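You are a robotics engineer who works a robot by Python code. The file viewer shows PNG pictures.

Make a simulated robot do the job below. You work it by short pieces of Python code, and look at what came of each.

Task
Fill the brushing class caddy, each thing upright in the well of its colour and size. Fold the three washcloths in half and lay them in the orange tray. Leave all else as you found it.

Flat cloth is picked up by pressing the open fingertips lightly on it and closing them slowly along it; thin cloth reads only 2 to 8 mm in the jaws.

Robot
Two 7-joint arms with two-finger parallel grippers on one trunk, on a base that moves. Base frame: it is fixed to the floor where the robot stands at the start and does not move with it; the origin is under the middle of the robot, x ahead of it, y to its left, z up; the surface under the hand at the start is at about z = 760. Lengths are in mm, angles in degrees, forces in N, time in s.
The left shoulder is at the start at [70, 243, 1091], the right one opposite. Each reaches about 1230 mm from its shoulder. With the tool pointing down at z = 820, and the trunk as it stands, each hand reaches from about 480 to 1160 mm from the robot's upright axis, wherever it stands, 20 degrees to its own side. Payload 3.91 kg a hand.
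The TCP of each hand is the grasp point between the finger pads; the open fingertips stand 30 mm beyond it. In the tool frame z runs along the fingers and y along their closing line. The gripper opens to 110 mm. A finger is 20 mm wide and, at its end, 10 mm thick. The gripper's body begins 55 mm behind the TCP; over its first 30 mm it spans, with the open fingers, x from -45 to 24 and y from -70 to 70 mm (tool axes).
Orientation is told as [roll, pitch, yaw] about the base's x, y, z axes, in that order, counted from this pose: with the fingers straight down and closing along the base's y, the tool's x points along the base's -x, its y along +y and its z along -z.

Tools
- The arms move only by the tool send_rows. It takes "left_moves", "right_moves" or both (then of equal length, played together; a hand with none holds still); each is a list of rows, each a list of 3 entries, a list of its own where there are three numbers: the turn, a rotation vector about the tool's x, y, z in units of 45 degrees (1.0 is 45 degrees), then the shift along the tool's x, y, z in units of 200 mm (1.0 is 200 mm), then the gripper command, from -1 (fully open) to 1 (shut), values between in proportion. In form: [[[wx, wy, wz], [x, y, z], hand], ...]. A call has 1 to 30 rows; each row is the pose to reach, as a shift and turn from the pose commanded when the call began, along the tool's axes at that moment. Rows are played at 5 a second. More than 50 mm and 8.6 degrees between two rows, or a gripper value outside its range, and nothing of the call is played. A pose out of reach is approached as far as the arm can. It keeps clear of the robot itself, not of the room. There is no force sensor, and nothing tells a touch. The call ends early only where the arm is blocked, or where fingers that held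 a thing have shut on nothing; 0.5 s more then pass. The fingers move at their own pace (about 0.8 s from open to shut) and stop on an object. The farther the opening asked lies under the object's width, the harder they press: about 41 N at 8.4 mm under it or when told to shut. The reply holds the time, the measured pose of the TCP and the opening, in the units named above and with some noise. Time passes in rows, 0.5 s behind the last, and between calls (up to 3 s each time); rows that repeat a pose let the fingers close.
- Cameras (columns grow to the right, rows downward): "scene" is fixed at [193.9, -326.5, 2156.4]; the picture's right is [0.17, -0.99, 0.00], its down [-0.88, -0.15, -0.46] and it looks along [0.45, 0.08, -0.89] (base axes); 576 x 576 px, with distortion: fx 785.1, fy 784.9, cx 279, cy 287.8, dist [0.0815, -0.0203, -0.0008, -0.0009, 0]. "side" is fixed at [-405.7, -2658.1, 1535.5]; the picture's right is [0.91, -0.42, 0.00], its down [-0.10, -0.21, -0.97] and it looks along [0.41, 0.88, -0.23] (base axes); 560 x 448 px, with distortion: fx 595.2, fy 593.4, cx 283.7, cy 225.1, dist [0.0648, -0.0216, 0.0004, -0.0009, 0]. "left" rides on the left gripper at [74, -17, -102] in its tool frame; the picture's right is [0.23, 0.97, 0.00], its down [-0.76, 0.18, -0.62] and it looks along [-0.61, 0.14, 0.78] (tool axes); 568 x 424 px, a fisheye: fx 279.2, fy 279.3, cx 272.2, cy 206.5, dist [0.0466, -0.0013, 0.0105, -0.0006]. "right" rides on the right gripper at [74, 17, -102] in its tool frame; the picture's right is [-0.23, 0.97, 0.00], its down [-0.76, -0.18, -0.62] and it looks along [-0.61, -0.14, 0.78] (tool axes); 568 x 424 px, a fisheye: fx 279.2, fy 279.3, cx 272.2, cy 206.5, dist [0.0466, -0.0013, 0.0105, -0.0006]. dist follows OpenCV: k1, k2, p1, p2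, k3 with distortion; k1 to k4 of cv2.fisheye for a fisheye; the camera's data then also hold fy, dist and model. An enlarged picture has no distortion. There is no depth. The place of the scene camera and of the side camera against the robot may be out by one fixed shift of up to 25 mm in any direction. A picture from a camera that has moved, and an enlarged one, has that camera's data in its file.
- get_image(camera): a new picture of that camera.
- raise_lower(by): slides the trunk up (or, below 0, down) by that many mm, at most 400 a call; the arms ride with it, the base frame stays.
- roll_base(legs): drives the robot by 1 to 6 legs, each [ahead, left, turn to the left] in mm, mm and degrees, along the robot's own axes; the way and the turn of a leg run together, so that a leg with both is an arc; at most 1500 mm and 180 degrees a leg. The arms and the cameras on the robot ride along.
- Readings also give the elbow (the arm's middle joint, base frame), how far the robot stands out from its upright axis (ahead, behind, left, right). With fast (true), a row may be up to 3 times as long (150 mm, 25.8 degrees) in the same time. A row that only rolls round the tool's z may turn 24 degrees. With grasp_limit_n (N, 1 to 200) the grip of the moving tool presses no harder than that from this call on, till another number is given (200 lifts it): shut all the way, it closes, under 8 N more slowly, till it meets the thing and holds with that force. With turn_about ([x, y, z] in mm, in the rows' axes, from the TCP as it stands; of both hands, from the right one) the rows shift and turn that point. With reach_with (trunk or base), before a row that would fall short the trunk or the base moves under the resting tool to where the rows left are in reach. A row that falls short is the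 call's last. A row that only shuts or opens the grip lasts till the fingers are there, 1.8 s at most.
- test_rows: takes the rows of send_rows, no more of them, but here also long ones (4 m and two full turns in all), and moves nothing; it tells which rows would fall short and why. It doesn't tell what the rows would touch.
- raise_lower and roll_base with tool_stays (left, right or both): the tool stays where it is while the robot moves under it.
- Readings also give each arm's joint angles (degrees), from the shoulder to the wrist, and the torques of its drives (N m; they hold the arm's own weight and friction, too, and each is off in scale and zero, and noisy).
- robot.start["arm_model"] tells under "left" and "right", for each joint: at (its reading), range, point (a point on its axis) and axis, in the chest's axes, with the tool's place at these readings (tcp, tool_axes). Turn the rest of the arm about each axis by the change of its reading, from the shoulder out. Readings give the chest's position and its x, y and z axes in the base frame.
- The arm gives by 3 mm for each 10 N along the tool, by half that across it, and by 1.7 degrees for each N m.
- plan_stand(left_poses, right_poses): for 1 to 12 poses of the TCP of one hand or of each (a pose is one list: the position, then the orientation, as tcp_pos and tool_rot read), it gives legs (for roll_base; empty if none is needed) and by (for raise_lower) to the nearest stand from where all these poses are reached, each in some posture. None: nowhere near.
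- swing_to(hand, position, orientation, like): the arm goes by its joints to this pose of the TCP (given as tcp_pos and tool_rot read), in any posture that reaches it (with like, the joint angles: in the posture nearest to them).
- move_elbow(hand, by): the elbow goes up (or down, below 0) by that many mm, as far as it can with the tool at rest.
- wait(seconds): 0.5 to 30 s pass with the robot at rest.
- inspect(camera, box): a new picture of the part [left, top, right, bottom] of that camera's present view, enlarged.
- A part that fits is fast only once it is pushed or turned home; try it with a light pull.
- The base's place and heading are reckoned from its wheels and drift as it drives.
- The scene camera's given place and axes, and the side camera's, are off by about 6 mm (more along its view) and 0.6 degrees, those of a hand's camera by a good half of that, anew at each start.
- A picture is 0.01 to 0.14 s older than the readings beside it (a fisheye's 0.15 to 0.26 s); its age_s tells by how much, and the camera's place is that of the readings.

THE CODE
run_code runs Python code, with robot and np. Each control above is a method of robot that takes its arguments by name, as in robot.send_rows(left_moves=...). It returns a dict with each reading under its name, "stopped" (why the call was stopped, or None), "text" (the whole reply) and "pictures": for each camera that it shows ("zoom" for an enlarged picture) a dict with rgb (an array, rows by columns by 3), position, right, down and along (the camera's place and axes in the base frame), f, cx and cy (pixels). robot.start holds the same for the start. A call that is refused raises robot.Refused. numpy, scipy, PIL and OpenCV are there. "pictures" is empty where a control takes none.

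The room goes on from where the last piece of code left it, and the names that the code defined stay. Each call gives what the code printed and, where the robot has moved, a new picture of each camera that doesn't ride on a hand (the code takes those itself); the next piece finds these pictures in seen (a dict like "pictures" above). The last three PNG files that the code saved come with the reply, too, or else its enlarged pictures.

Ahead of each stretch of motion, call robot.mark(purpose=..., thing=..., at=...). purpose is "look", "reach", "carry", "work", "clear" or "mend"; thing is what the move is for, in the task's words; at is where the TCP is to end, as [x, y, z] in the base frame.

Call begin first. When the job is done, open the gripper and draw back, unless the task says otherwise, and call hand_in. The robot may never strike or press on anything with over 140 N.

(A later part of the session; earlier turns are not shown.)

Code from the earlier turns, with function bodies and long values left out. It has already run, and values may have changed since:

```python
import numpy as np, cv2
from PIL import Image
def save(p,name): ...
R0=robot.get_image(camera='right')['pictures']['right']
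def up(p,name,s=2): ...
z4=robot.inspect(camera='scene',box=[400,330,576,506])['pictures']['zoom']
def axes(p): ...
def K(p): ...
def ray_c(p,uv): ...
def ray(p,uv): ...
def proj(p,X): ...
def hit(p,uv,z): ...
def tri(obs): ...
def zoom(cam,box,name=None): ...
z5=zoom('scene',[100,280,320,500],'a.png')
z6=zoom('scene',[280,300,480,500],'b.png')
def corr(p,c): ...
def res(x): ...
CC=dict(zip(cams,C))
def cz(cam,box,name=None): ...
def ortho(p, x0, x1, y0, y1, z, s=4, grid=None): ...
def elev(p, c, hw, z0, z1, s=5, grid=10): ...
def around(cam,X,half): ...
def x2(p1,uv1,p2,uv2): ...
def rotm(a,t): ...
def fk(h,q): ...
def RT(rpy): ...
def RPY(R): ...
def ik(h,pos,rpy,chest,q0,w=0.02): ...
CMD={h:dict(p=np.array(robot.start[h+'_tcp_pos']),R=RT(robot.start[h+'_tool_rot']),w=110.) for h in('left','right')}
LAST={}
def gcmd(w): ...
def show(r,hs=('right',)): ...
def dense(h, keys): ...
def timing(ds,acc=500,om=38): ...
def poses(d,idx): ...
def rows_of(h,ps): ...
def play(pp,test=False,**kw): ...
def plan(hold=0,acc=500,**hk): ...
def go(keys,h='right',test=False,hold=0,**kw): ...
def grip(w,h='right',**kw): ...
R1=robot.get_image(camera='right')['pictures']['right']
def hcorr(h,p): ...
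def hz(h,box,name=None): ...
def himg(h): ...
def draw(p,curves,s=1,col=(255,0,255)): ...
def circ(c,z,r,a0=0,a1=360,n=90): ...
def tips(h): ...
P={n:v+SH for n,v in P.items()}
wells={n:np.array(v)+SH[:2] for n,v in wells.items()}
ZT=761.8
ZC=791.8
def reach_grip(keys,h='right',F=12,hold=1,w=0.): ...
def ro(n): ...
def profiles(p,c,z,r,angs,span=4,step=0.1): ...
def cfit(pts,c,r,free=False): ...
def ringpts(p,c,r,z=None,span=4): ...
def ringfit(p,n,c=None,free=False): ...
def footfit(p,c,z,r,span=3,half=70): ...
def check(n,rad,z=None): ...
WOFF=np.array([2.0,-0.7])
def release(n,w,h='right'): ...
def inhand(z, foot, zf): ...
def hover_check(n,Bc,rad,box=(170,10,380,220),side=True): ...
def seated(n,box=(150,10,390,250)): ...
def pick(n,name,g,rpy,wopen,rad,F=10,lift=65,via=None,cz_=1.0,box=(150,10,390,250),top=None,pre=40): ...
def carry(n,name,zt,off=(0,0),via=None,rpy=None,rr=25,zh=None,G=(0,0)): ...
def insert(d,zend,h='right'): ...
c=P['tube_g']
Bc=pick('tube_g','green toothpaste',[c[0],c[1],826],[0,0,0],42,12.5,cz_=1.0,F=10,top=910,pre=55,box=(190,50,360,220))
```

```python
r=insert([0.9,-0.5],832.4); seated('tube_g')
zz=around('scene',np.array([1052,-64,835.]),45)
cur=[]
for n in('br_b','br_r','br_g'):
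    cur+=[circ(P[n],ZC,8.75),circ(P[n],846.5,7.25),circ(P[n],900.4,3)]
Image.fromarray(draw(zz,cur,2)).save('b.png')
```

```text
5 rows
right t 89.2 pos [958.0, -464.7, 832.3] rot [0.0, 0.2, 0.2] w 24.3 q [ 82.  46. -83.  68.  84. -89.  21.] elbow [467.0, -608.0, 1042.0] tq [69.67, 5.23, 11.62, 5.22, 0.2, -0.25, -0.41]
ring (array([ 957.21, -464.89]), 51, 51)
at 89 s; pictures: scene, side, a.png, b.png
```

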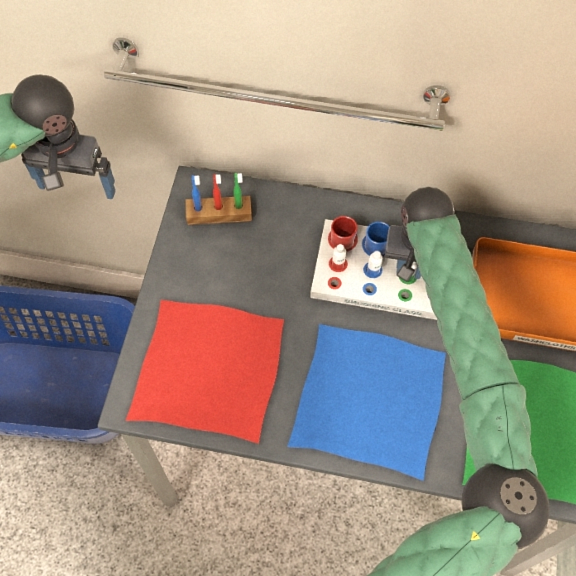

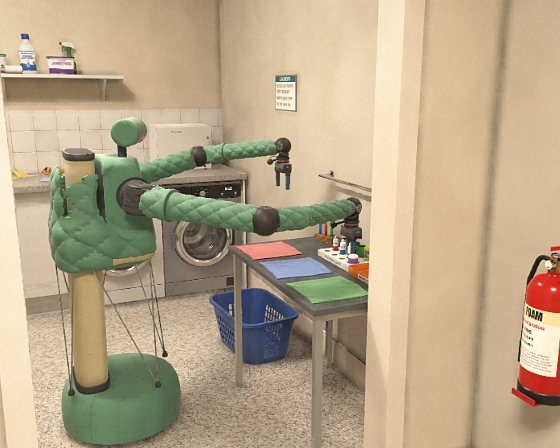

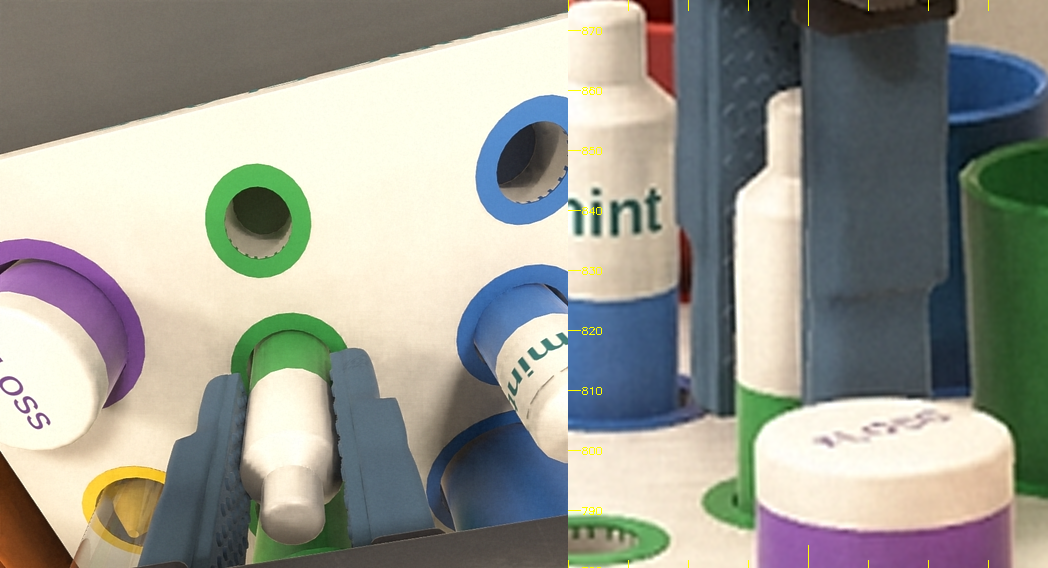

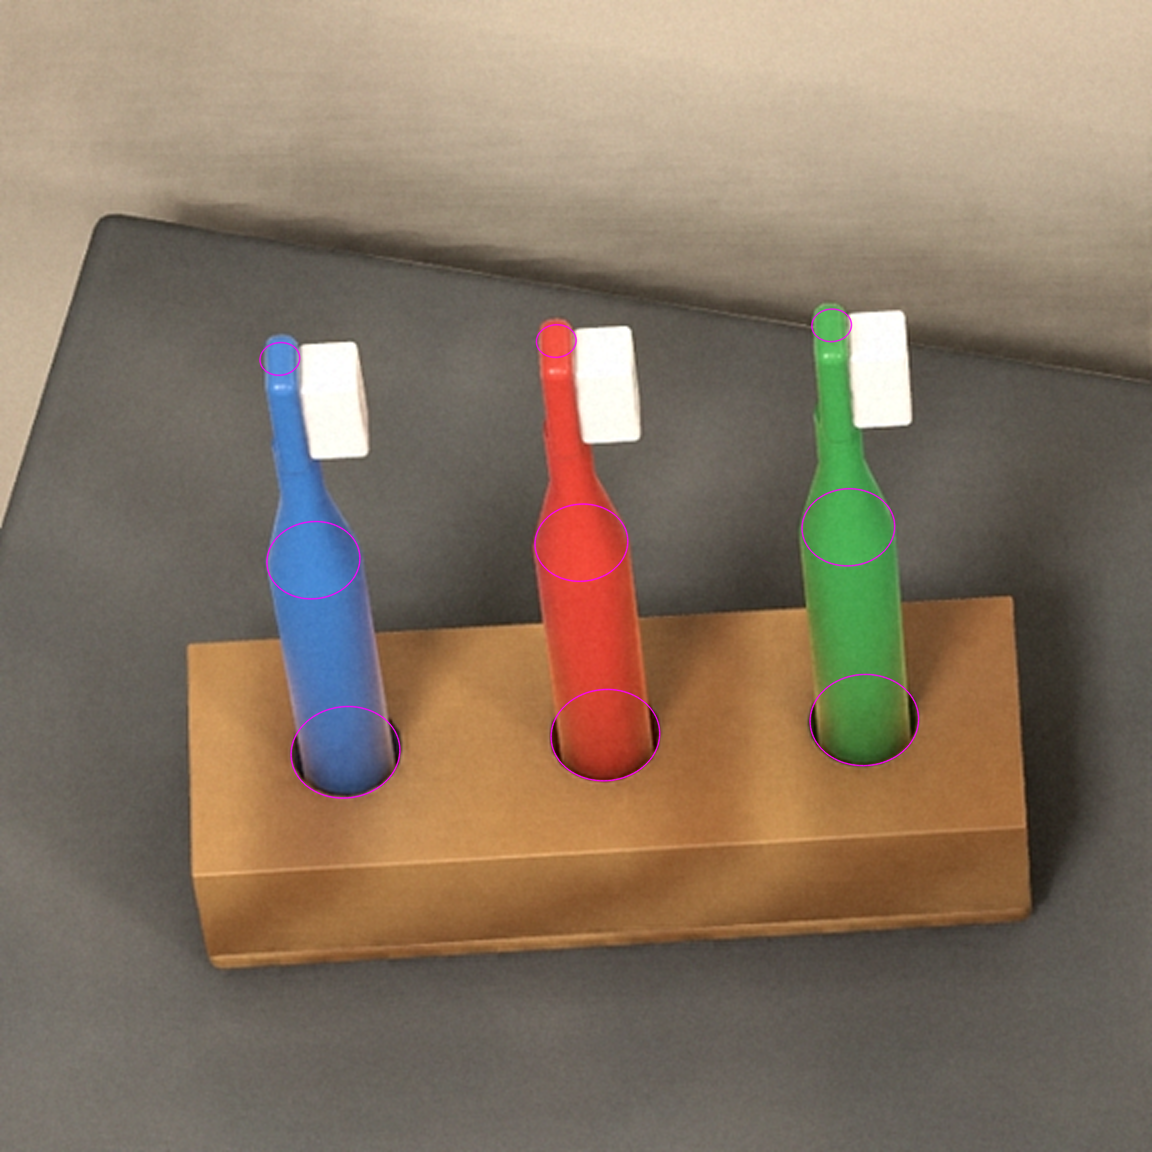

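```python
def brush_pick(n,name,first):
    rpy=[0,-35,13.8]; az=RT(rpy)[:,2]; g=np.r_[P[n][:2]+[0.3,0.3],836.]-8*az
    robot.mark(purpose='reach',thing=name,at=list(g.round(0)))
    keys=first+[dict(p=g-85*az,rpy=rpy,w=29,r=25),dict(p=g-35*az,v=140),dict(p=g,w=28,v=80)]
    go(keys,test=True)
    reach_grip(keys,F=12)
    z=hz('right',(140,10,420,290)); zs=around('side',np.r_[P[n][:2],850],30); e=elev(zs,P[n],50,780,920,s=6)
    Image.fromarray(np.hstack([cv2.resize(z['rgb'],(840,840)),e[:840]])).save('a.png')
release('green toothpaste',36)
p=CMD['right']['p']
brush_pick('br_g','green toothbrush',[dict(p=[p[0],p[1],915],r=22)])
```

```text
1 rows
right t 89.7 pos [958.0, -464.7, 832.1] rot [0.1, 0.2, 0.2] w 35.3 q [ 82.  46. -83.  68.  84. -89.  21.] elbow [468.0, -608.0, 1042.0] tq [68.88, 5.76, 11.22, 4.53, 0.05, -0.29, -0.33]
16 rows; every row is in reach
18 rows
right t 95.6 pos [1058.2, -105.2, 843.5] rot [0.0, -34.8, 13.7] w 14.1 q [ 81.  27. -84.  73.  61. -60.  37.] elbow [562.0, -458.0, 1018.0] tq [76.15, 4.89, 11.56, 5.35, -0.28, 0.0, -0.37]
at 96 s; pictures: scene, side, a.png
```

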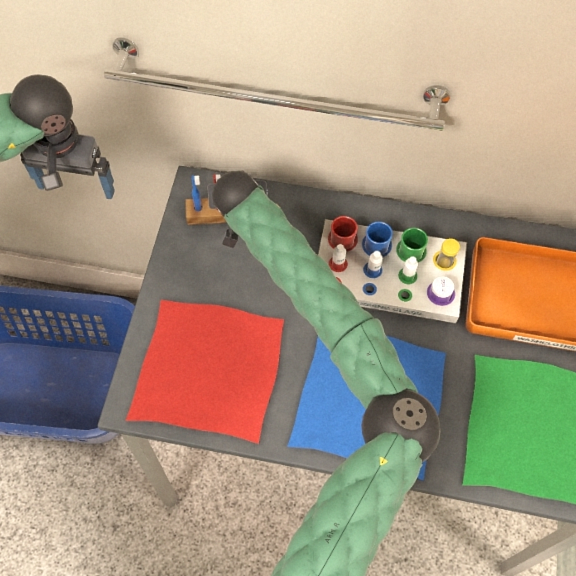

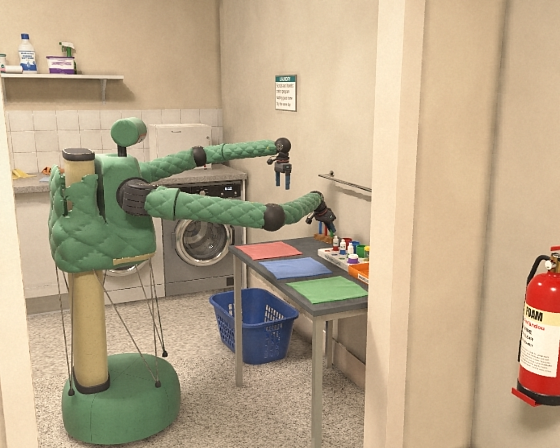

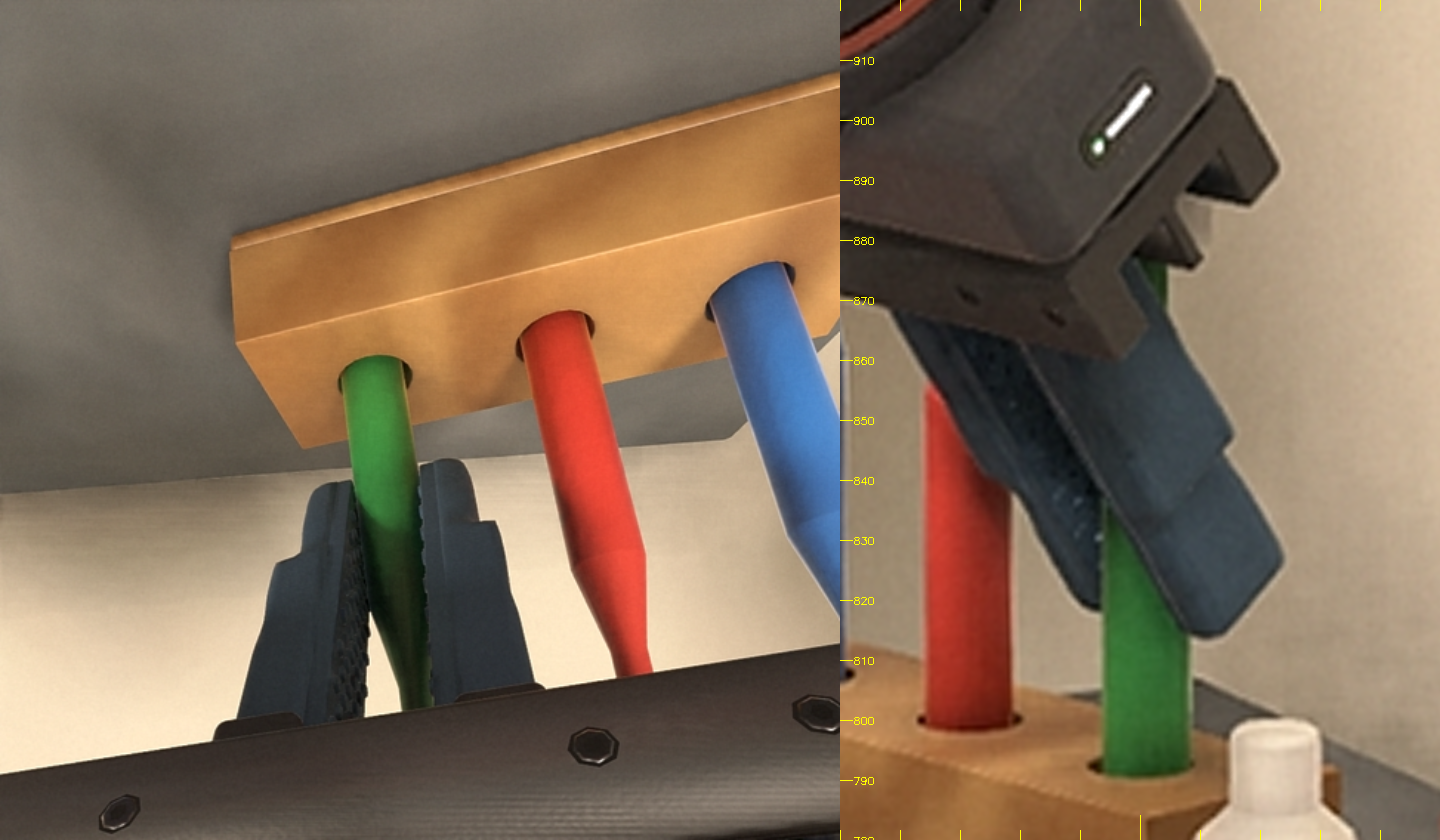

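```python
def brush_carry(n,name,off,lift=33):
    rpy=[0,-35,-1.5]; az=RT(rpy)[:,2]; p=CMD['right']['p']; w=wells[n]+off-8*az[:2]; zt=p[2]+60
    robot.mark(purpose='carry',thing=name,at=[round(w[0]),round(w[1]),round(p[2])])
    keys=[dict(p=p+[0,0,30],v=100),dict(p=p+[0,0,60],r=22),dict(p=[900,-250,zt],rpy=rpy,r=60),dict(p=[w[0],w[1],zt],r=20),dict(p=[w[0],w[1],p[2]+lift],v=100)]
    go(keys)
    z=hz('right',(215,20,335,140)); W=ringfit(z,n,wells[n]+WOFF); zf=ZC+lift-23.6+0.8
    F=footfit(z,W[0],zf,7.4,span=4,half=60); print('ring',W,'foot',F,'DELTA',W[0]-F[0])
    a=draw(z,[circ(W[0],ZC,ro(n)),circ(F[0],zf,7.4)],1.5)
    zs=around('side',np.r_[wells[n],815],22); e=elev(zs,wells[n],40,780,865,s=10)
    Image.fromarray(np.hstack([a[:850],e[:850]])).save('a.png'); return z,zs
zh,zs=brush_carry('br_g','green toothbrush',np.array([0.3,0.3]),lift=32)
```

```text
15 rows
right t 99.6 pos [908.4, -463.7, 874.1] rot [0.0, -35.1, -1.6] w 14.1 q [ 80.  62. -82.  96.  63. -61.  41.] elbow [352.0, -703.0, 1046.0] tq [54.0, 7.62, 13.2, 4.49, -0.48, 0.07, -0.37]
ring (array([ 913.92, -462.47]), 99, 101) foot (array([ 914.63, -463.35]), 26, 41) DELTA [-0.7   0.88]
at 100 s; pictures: scene, side, a.png
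```

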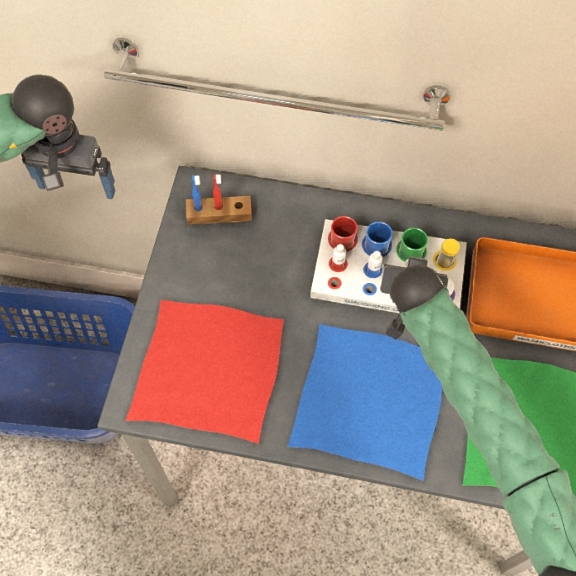

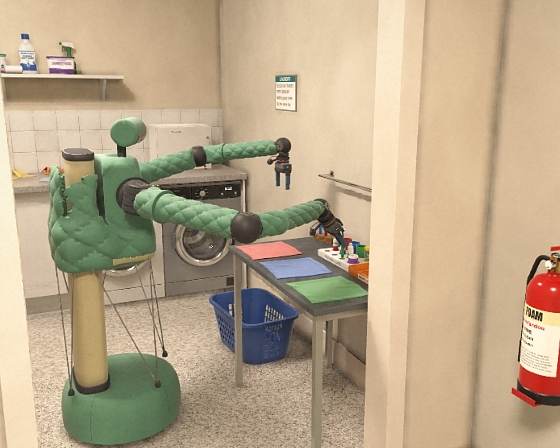

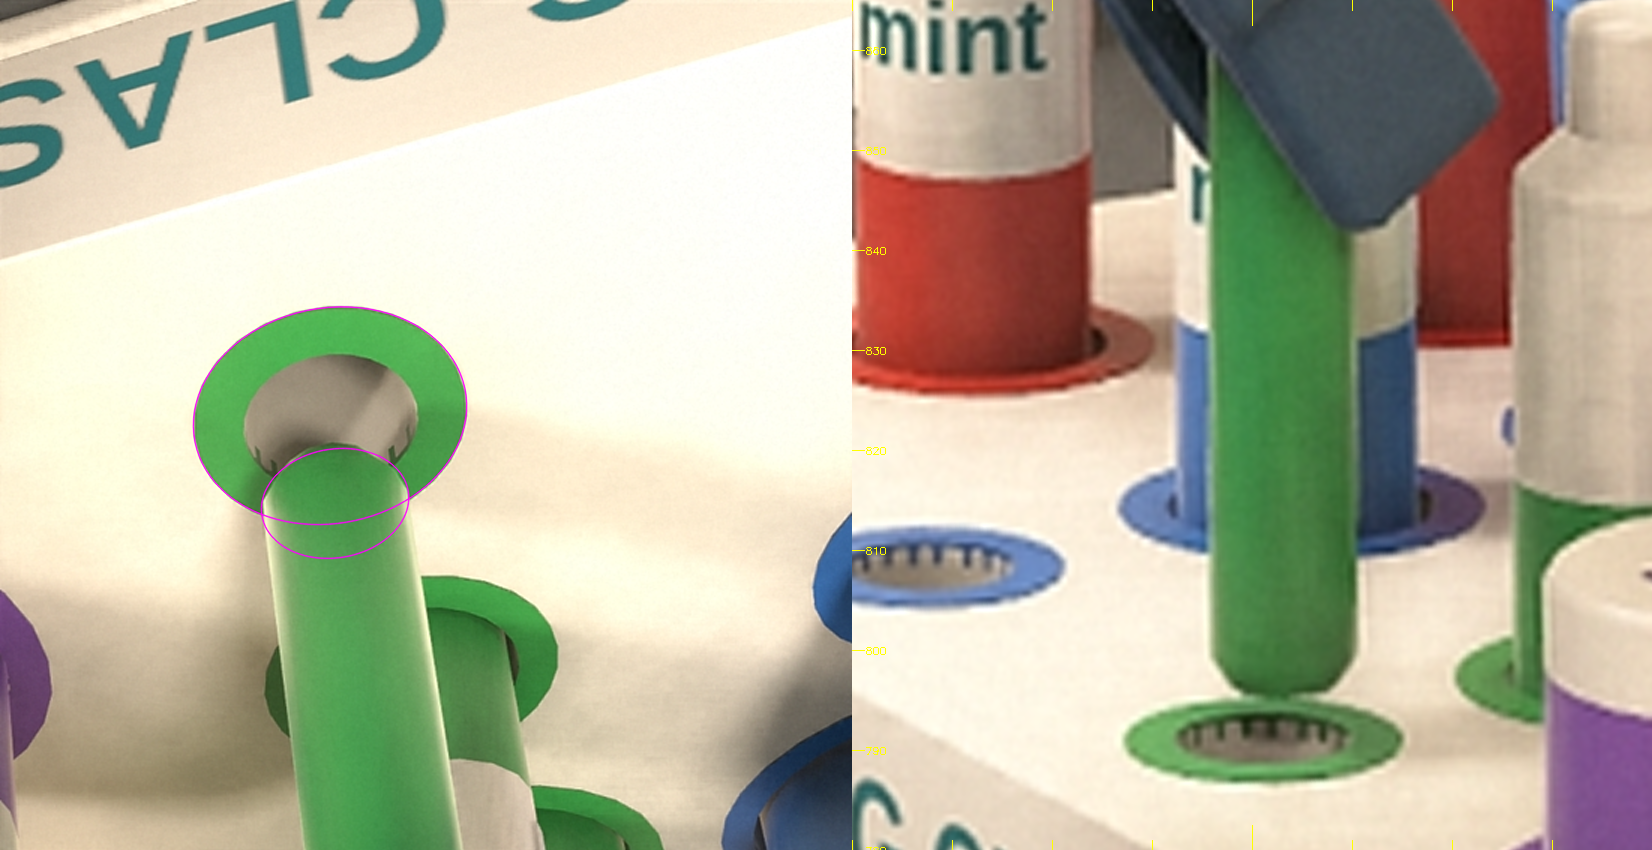

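```python
r=insert([-1.7,1.0],CMD['right']['p'][2]-29.5); seated('br_g',box=(170,0,390,220))
```

```text
5 rows
right t 101.1 pos [906.4, -462.4, 845.3] rot [0.0, -35.1, -1.6] w 14.1 q [ 78.  62. -82.  96.  61. -59.  42.] elbow [351.0, -703.0, 1035.0] tq [55.7, 8.89, 13.46, 5.14, -0.25, 0.07, -0.4]
ring (array([ 913.32, -463.73]), 97, 99)
at 101 s; pictures: scene, side, a.png
```

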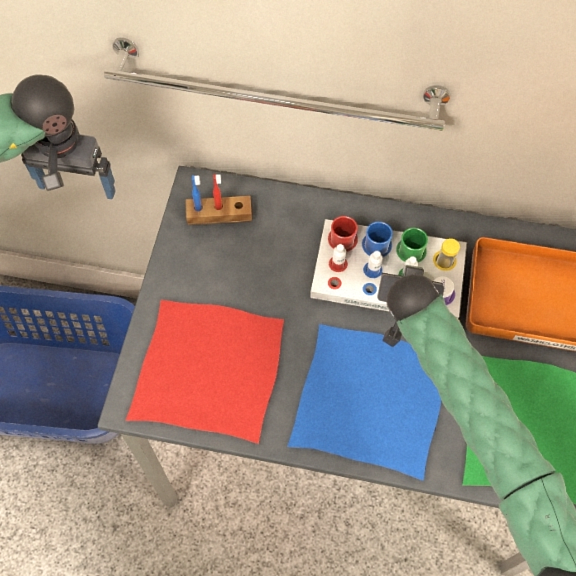

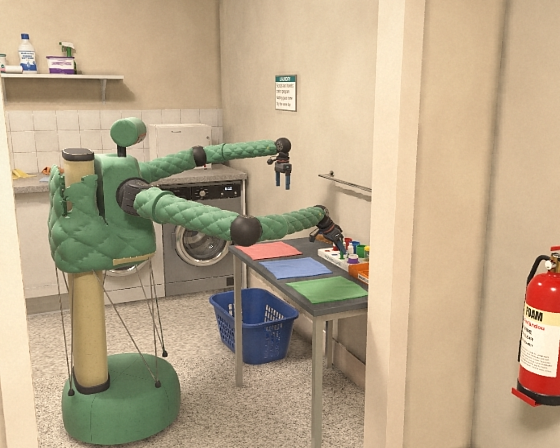

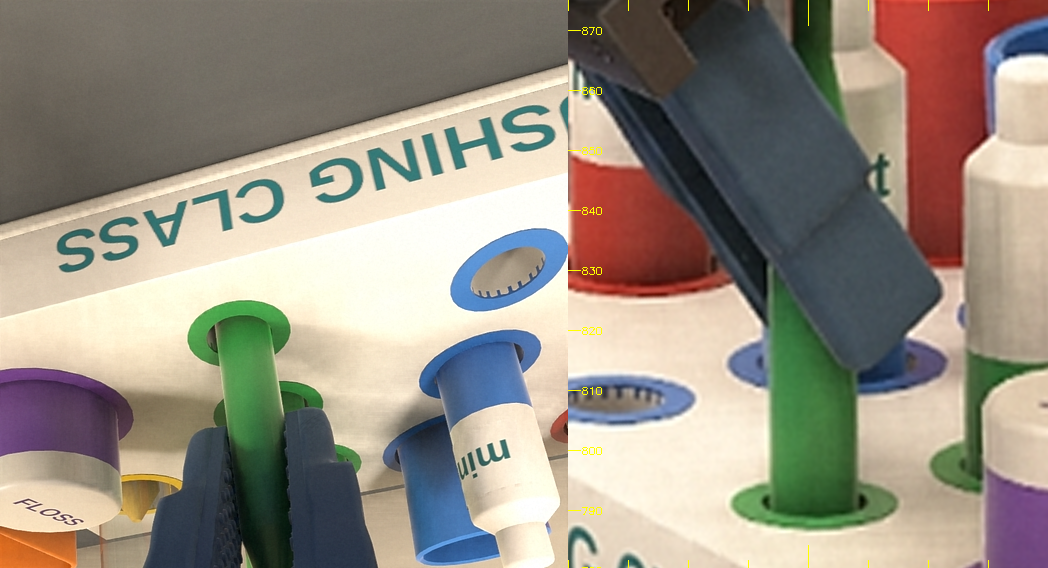

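```python
release('green toothbrush',27)
p=CMD['right']['p']; az=CMD['right']['R'][:,2]
brush_pick('br_b','blue toothbrush',[dict(p=p-88*az,r=25)])
Image.open('a.png').save('b.png')
if abs(LAST['right_gripper_width']-14.3)<1.5:
    zh,zs=brush_carry('br_b','blue toothbrush',np.array([-1.2,1.2]),lift=31)
```

```text
1 rows
right t 101.6 pos [906.3, -462.5, 845.3] rot [0.0, -35.1, -1.6] w 27.0 q [ 78.  62. -82.  96.  61. -59.  42.] elbow [351.0, -703.0, 1035.0] tq [54.14, 9.34, 13.05, 5.42, -0.24, 0.04, -0.33]
18 rows; every row is in reach
20 rows
right t 107.5 pos [1038.5, -24.4, 842.9] rot [0.0, -34.7, 13.6] w 14.4 q [ 82.  23. -85.  74.  58. -62.  43.] elbow [579.0, -416.0, 1018.0] tq [77.15, 3.33, 12.23, 5.64, -0.39, 0.08, -0.3]
14 rows
right t 111.4 pos [908.8, -392.5, 874.0] rot [0.1, -35.0, -1.3] w 14.4 q [ 81.  58. -83.  99.  60. -64.  47.] elbow [383.0, -682.0, 1044.0] tq [57.35, 7.1, 13.03, 4.44, -0.52, -0.02, -0.27]
ring (array([ 915.92, -392.36]), 99, 101) foot (array([ 915.97, -392.33]), 31, 41) DELTA [-0.05 -0.03]
at 111 s; pictures: scene, side, b.png, a.png
```

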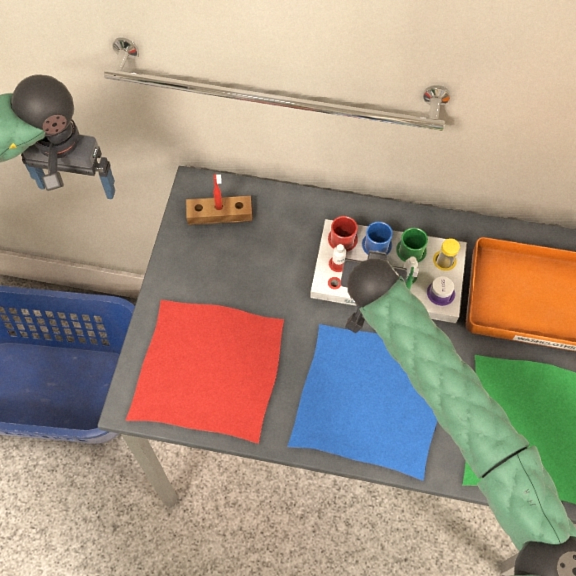

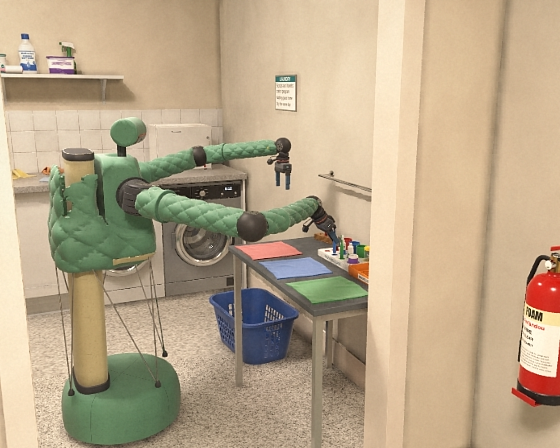

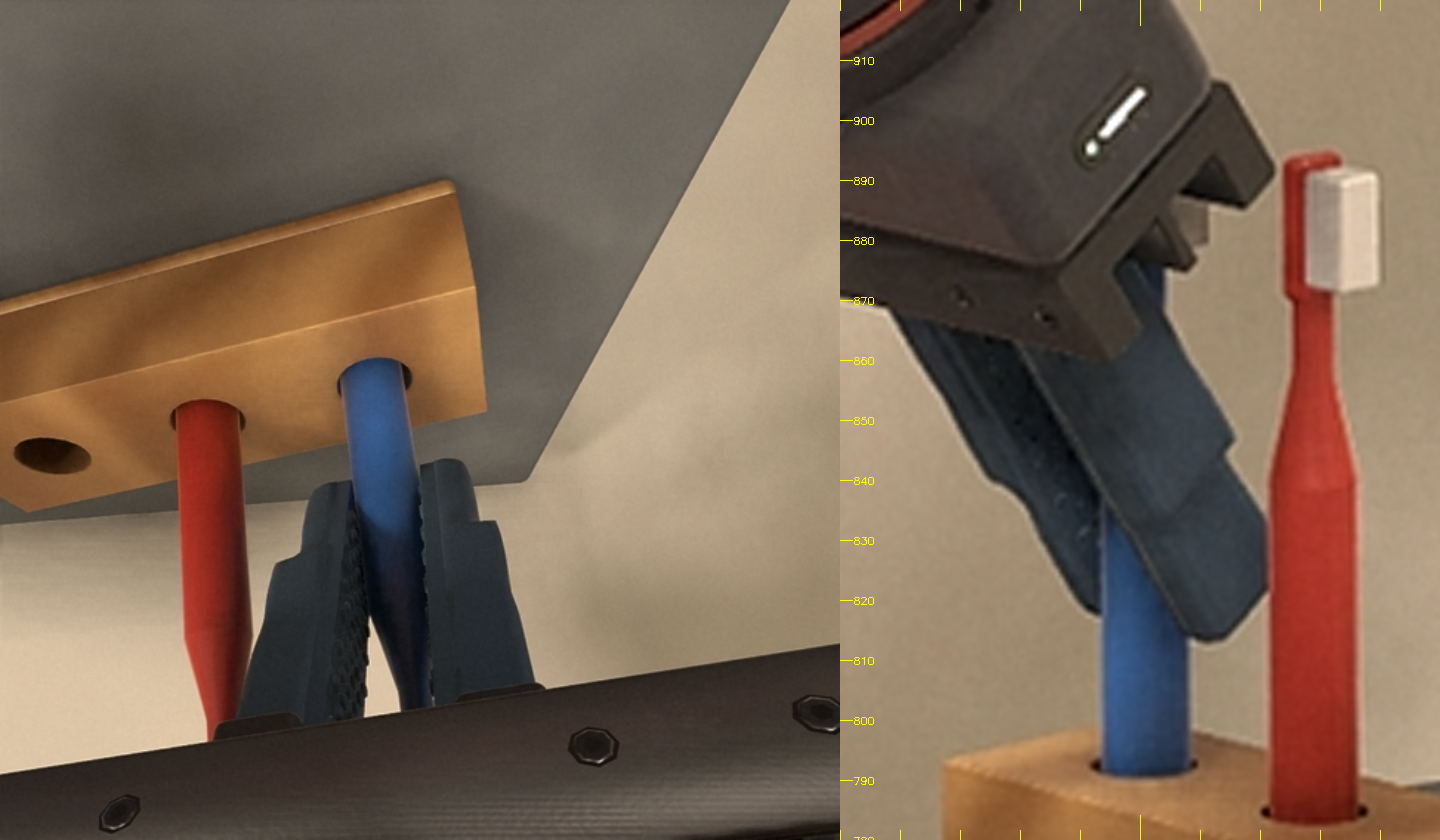

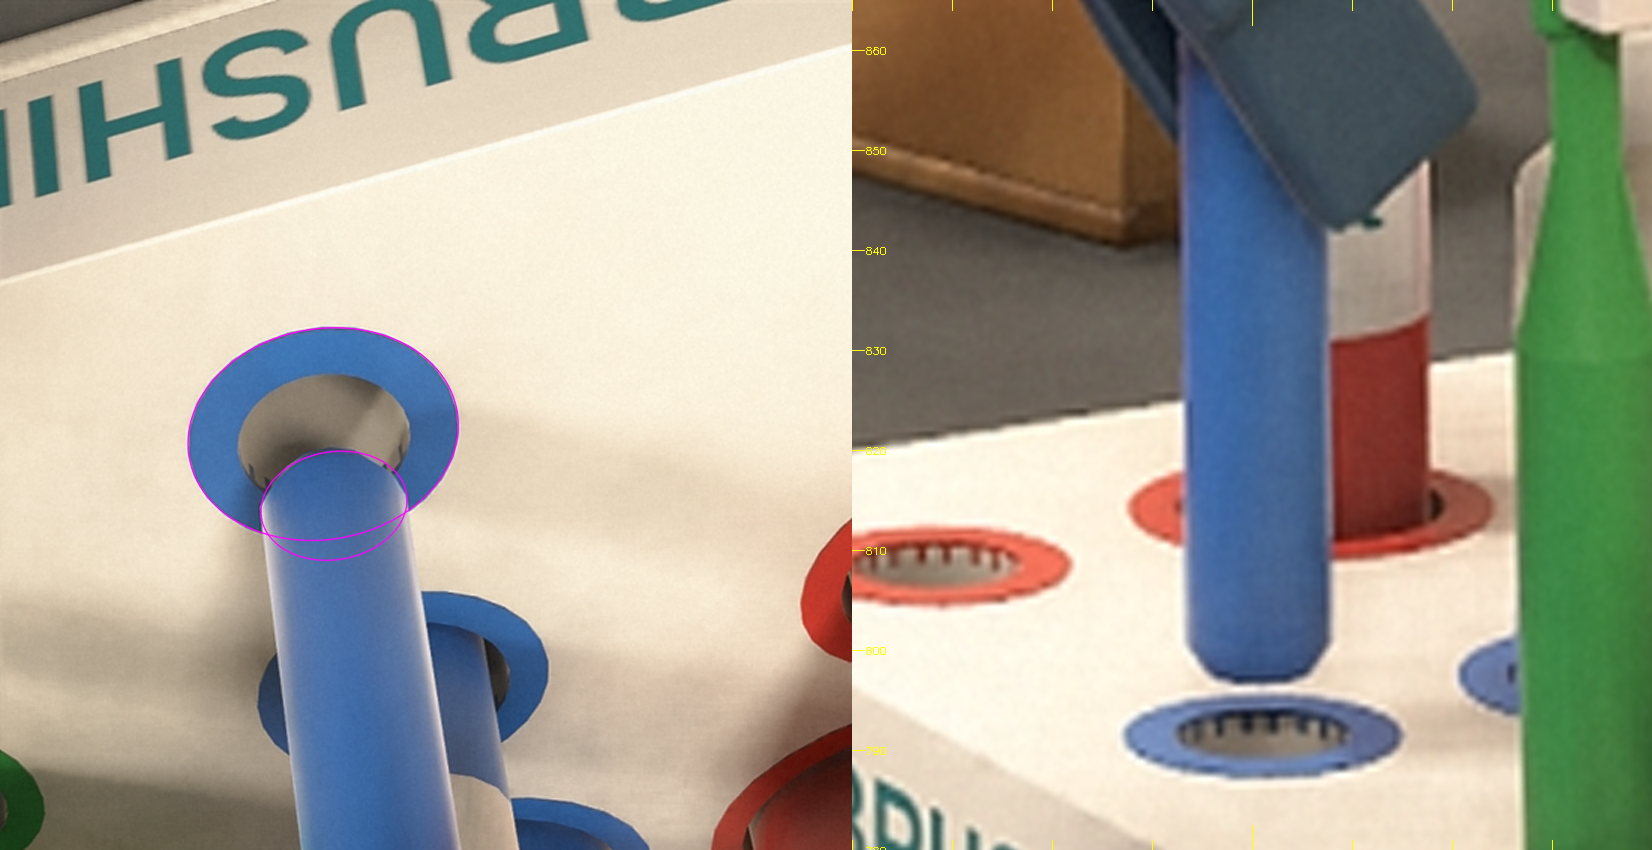

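```python
r=insert([0.35,-0.1],CMD['right']['p'][2]-29.6); seated('br_b',box=(170,0,390,220))
```

```text
4 rows
right t 112.6 pos [908.5, -393.0, 844.1] rot [0.1, -35.0, -1.3] w 14.4 q [ 78.  58. -83.  98.  58. -62.  48.] elbow [383.0, -681.0, 1031.0] tq [55.63, 8.04, 13.23, 5.79, -0.56, 0.2, -0.3]
ring (array([ 914.67, -393.81]), 95, 97)
at 113 s; pictures: scene, side, a.png
```

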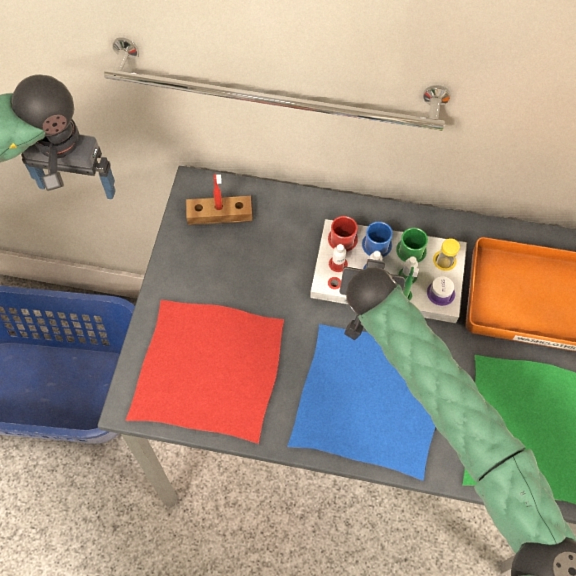

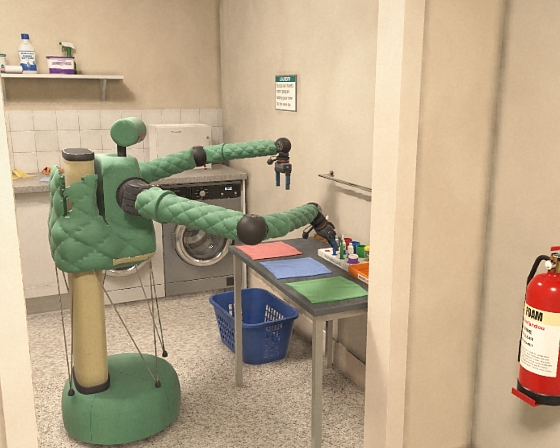

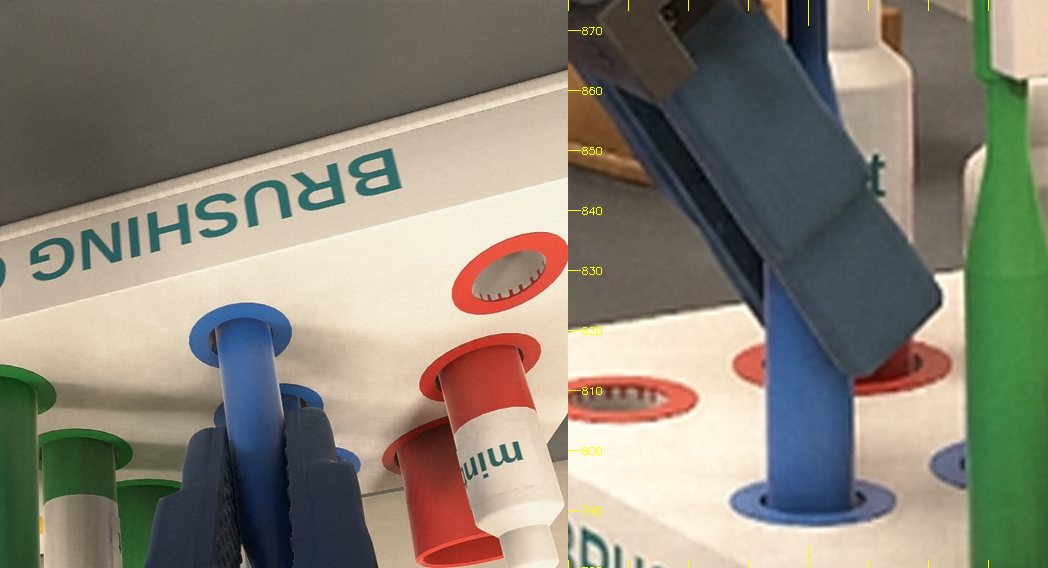

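```python
release('blue toothbrush',27)
p=CMD['right']['p']; az=CMD['right']['R'][:,2]
brush_pick('br_r','red toothbrush',[dict(p=p-88*az,r=25)])
if abs(LAST['right_gripper_width']-14.3)<1.5:
    zh,zs=brush_carry('br_r','red toothbrush',np.array([-1.0,1.2]),lift=31)
```

```text
1 rows
right t 113.2 pos [908.2, -393.0, 844.0] rot [0.2, -34.9, -1.8] w 27.4 q [ 78.  58. -83.  98.  58. -62.  49.] elbow [383.0, -681.0, 1031.0] tq [56.86, 7.23, 12.56, 5.56, -0.44, 0.02, -0.31]
16 rows; every row is in reach
18 rows
right t 119.0 pos [1048.0, -64.9, 843.2] rot [-0.1, -34.8, 13.8] w 14.4 q [ 82.  25. -84.  74.  60. -61.  40.] elbow [570.0, -439.0, 1019.0] tq [76.33, 3.09, 12.28, 5.64, -0.29, 0.14, -0.32]
12 rows
right t 122.4 pos [910.1, -324.0, 873.4] rot [-0.1, -34.7, -1.4] w 14.4 q [ 81.  53. -83. 100.  57. -68.  53.] elbow [419.0, -655.0, 1038.0] tq [59.02, 5.67, 13.42, 4.87, -0.67, -0.11, -0.26]
ring (array([ 916.78, -322.69]), 96, 99) foot (array([ 915.4 , -324.22]), 30, 41) DELTA [1.38 1.53]
at 122 s; pictures: scene, side, a.png
```

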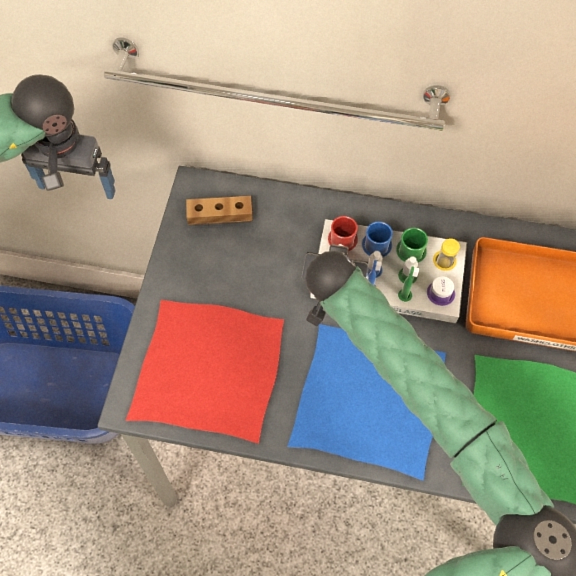

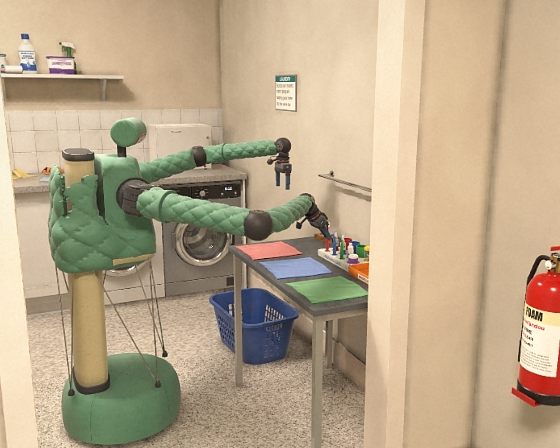

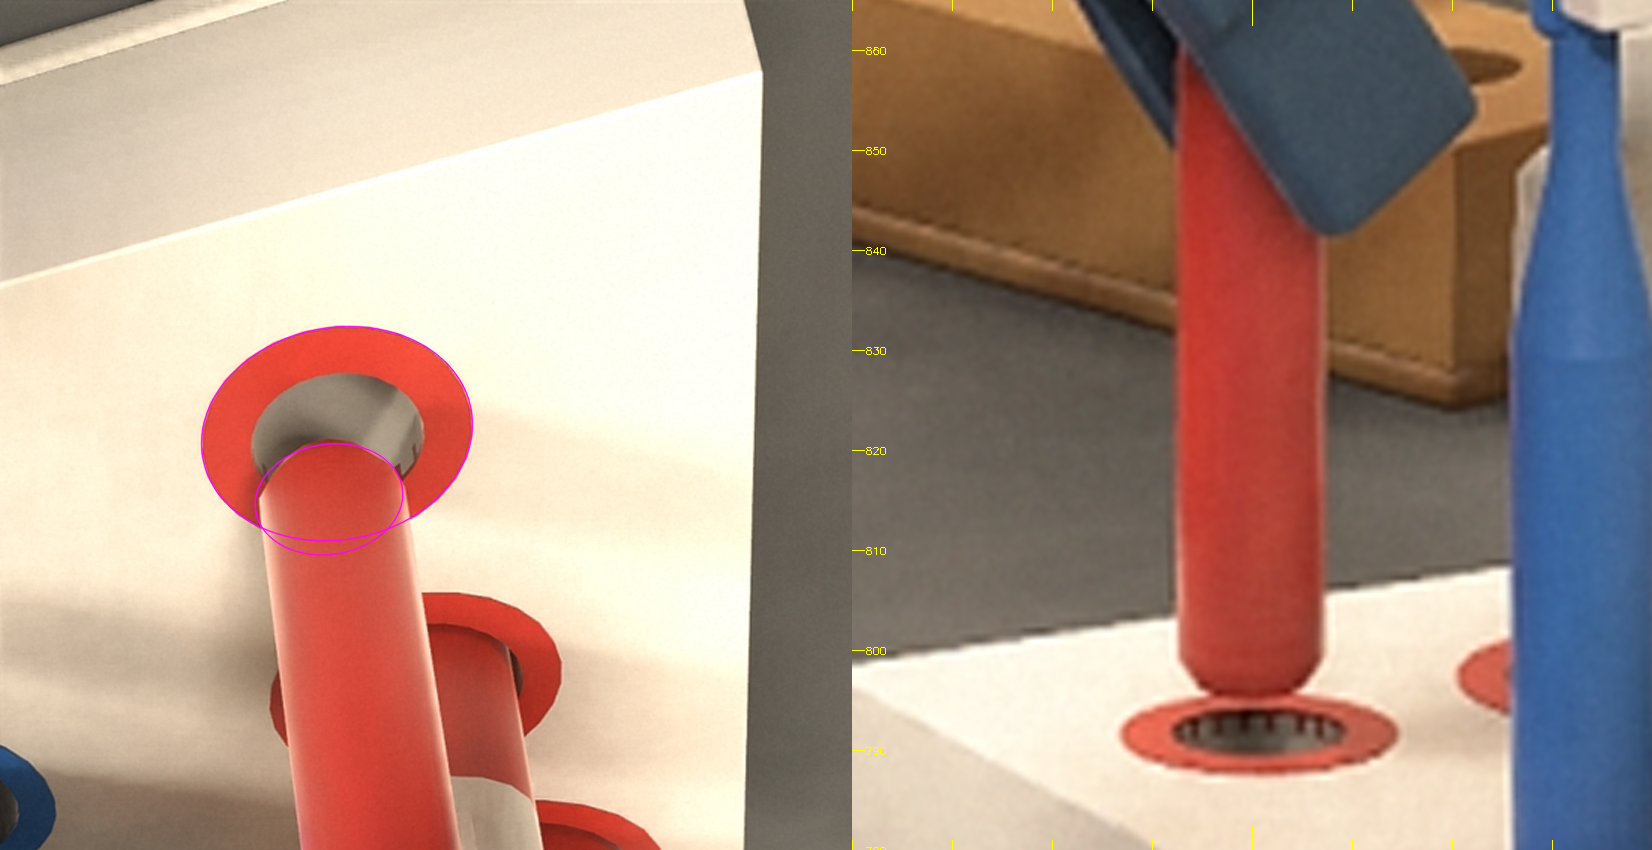

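```python
r=insert([1.4,1.2],CMD['right']['p'][2]-28.5); seated('br_r',box=(170,0,390,220))
zg=cz('scene',[440,330,576,510],'b.png'); zt_=cz('scene',[450,220,576,360],'c.png')
```

```text
5 rows
right t 123.9 pos [911.9, -322.6, 844.9] rot [0.1, -35.1, -1.5] w 14.4 q [ 80.  53. -84.  99.  55. -65.  54.] elbow [419.0, -653.0, 1029.0] tq [58.73, 6.8, 13.25, 5.46, -0.4, -0.12, -0.43]
ring (array([ 917.51, -324.18]), 97, 99)
at 124 s; pictures: scene, side, a.png, b.png, c.png
```

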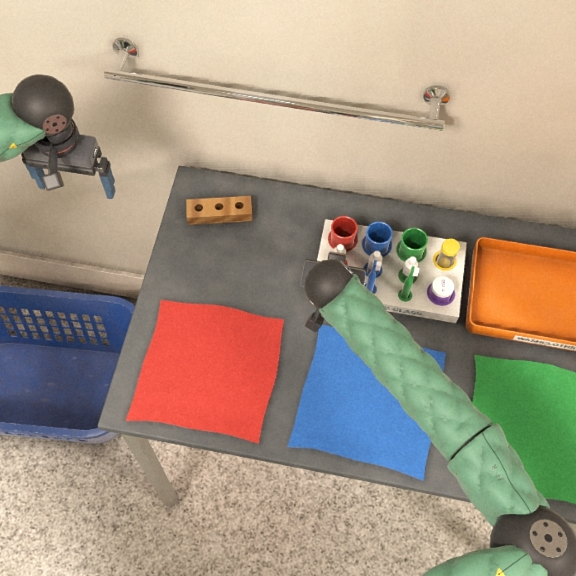

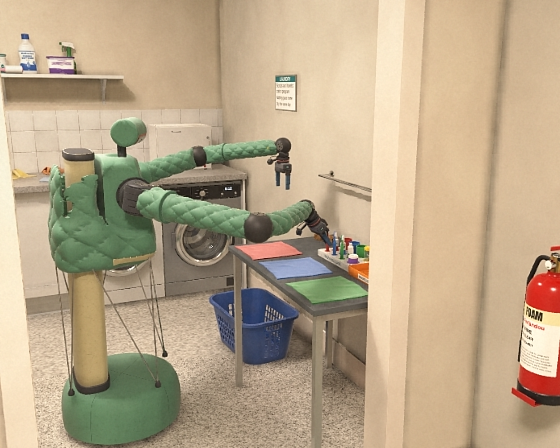

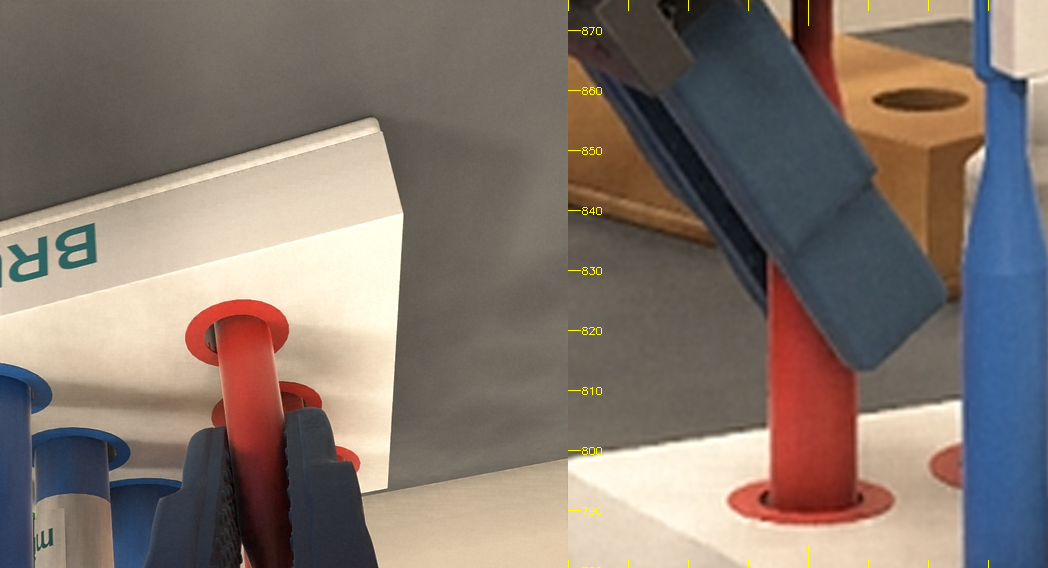

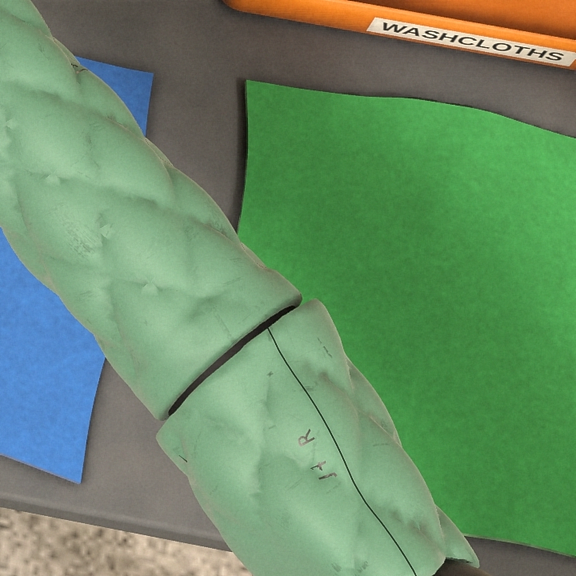

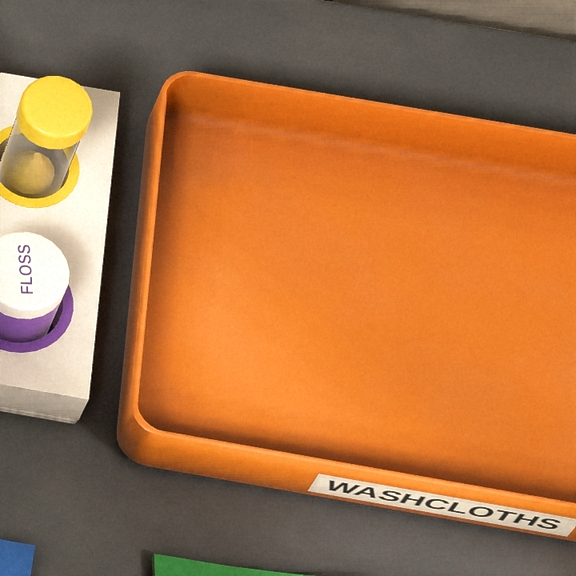

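```python
def sh(p,cam): return corr(p,CC[cam])
z5c,z6c,z4c=sh(z5,'scene'),sh(z6,'scene'),sh(z4,'scene')
ZK=ZT+4.5
cl={'red':hit(z5c,[(68,368),(415,429),(481,103),(157,53)],ZK),'blue':hit(z6c,[(21,423),(412,519),(477,151),(113,70)],ZK)}
R1c=hcorr('right',R1); R0c=hcorr('right',R0)
cl['green']=np.array([hit(z4c,(205,507),ZK)[0],hit(R1c,(58/2,238/2),ZK)[0],hit(R0c,(275/2,408/2),ZK)[0],hit(zg,(247,80),ZK)[0]])
for k,v in cl.items(): print(k,v[:,:2].round(1).tolist(),'sides',np.linalg.norm(v-np.roll(v,-1,0),axis=1))
zs=around('side',np.array([880,-620,790.]),25); Image.fromarray(elev(zs,[861,-620],60,745,830,s=8)).save('a.png')
Image.fromarray(ortho(zt_,830,1080,-800,-560,807,3,grid=20)).save('b.png')
Image.fromarray(ortho(R1c,530,870,-930,-560,ZK,2.5,grid=50)).save('c.png')
```

```text
red [[584.5, 12.5], [582.1, -234.0], [833.7, -238.3], [833.9, 8.9]] sides [246.58 251.6  247.18 249.46]
blue [[585.3, -285.8], [566.1, -531.5], [816.4, -553.3], [834.5, -307.6]] sides [246.46 251.25 246.42 250.18]
green [[569.9, -599.0], [564.1, -844.5], [797.3, -856.7], [821.0, -608.8]] sides [245.53 233.56 248.95 251.26]
at 124 s; pictures: a.png, b.png, c.png
```

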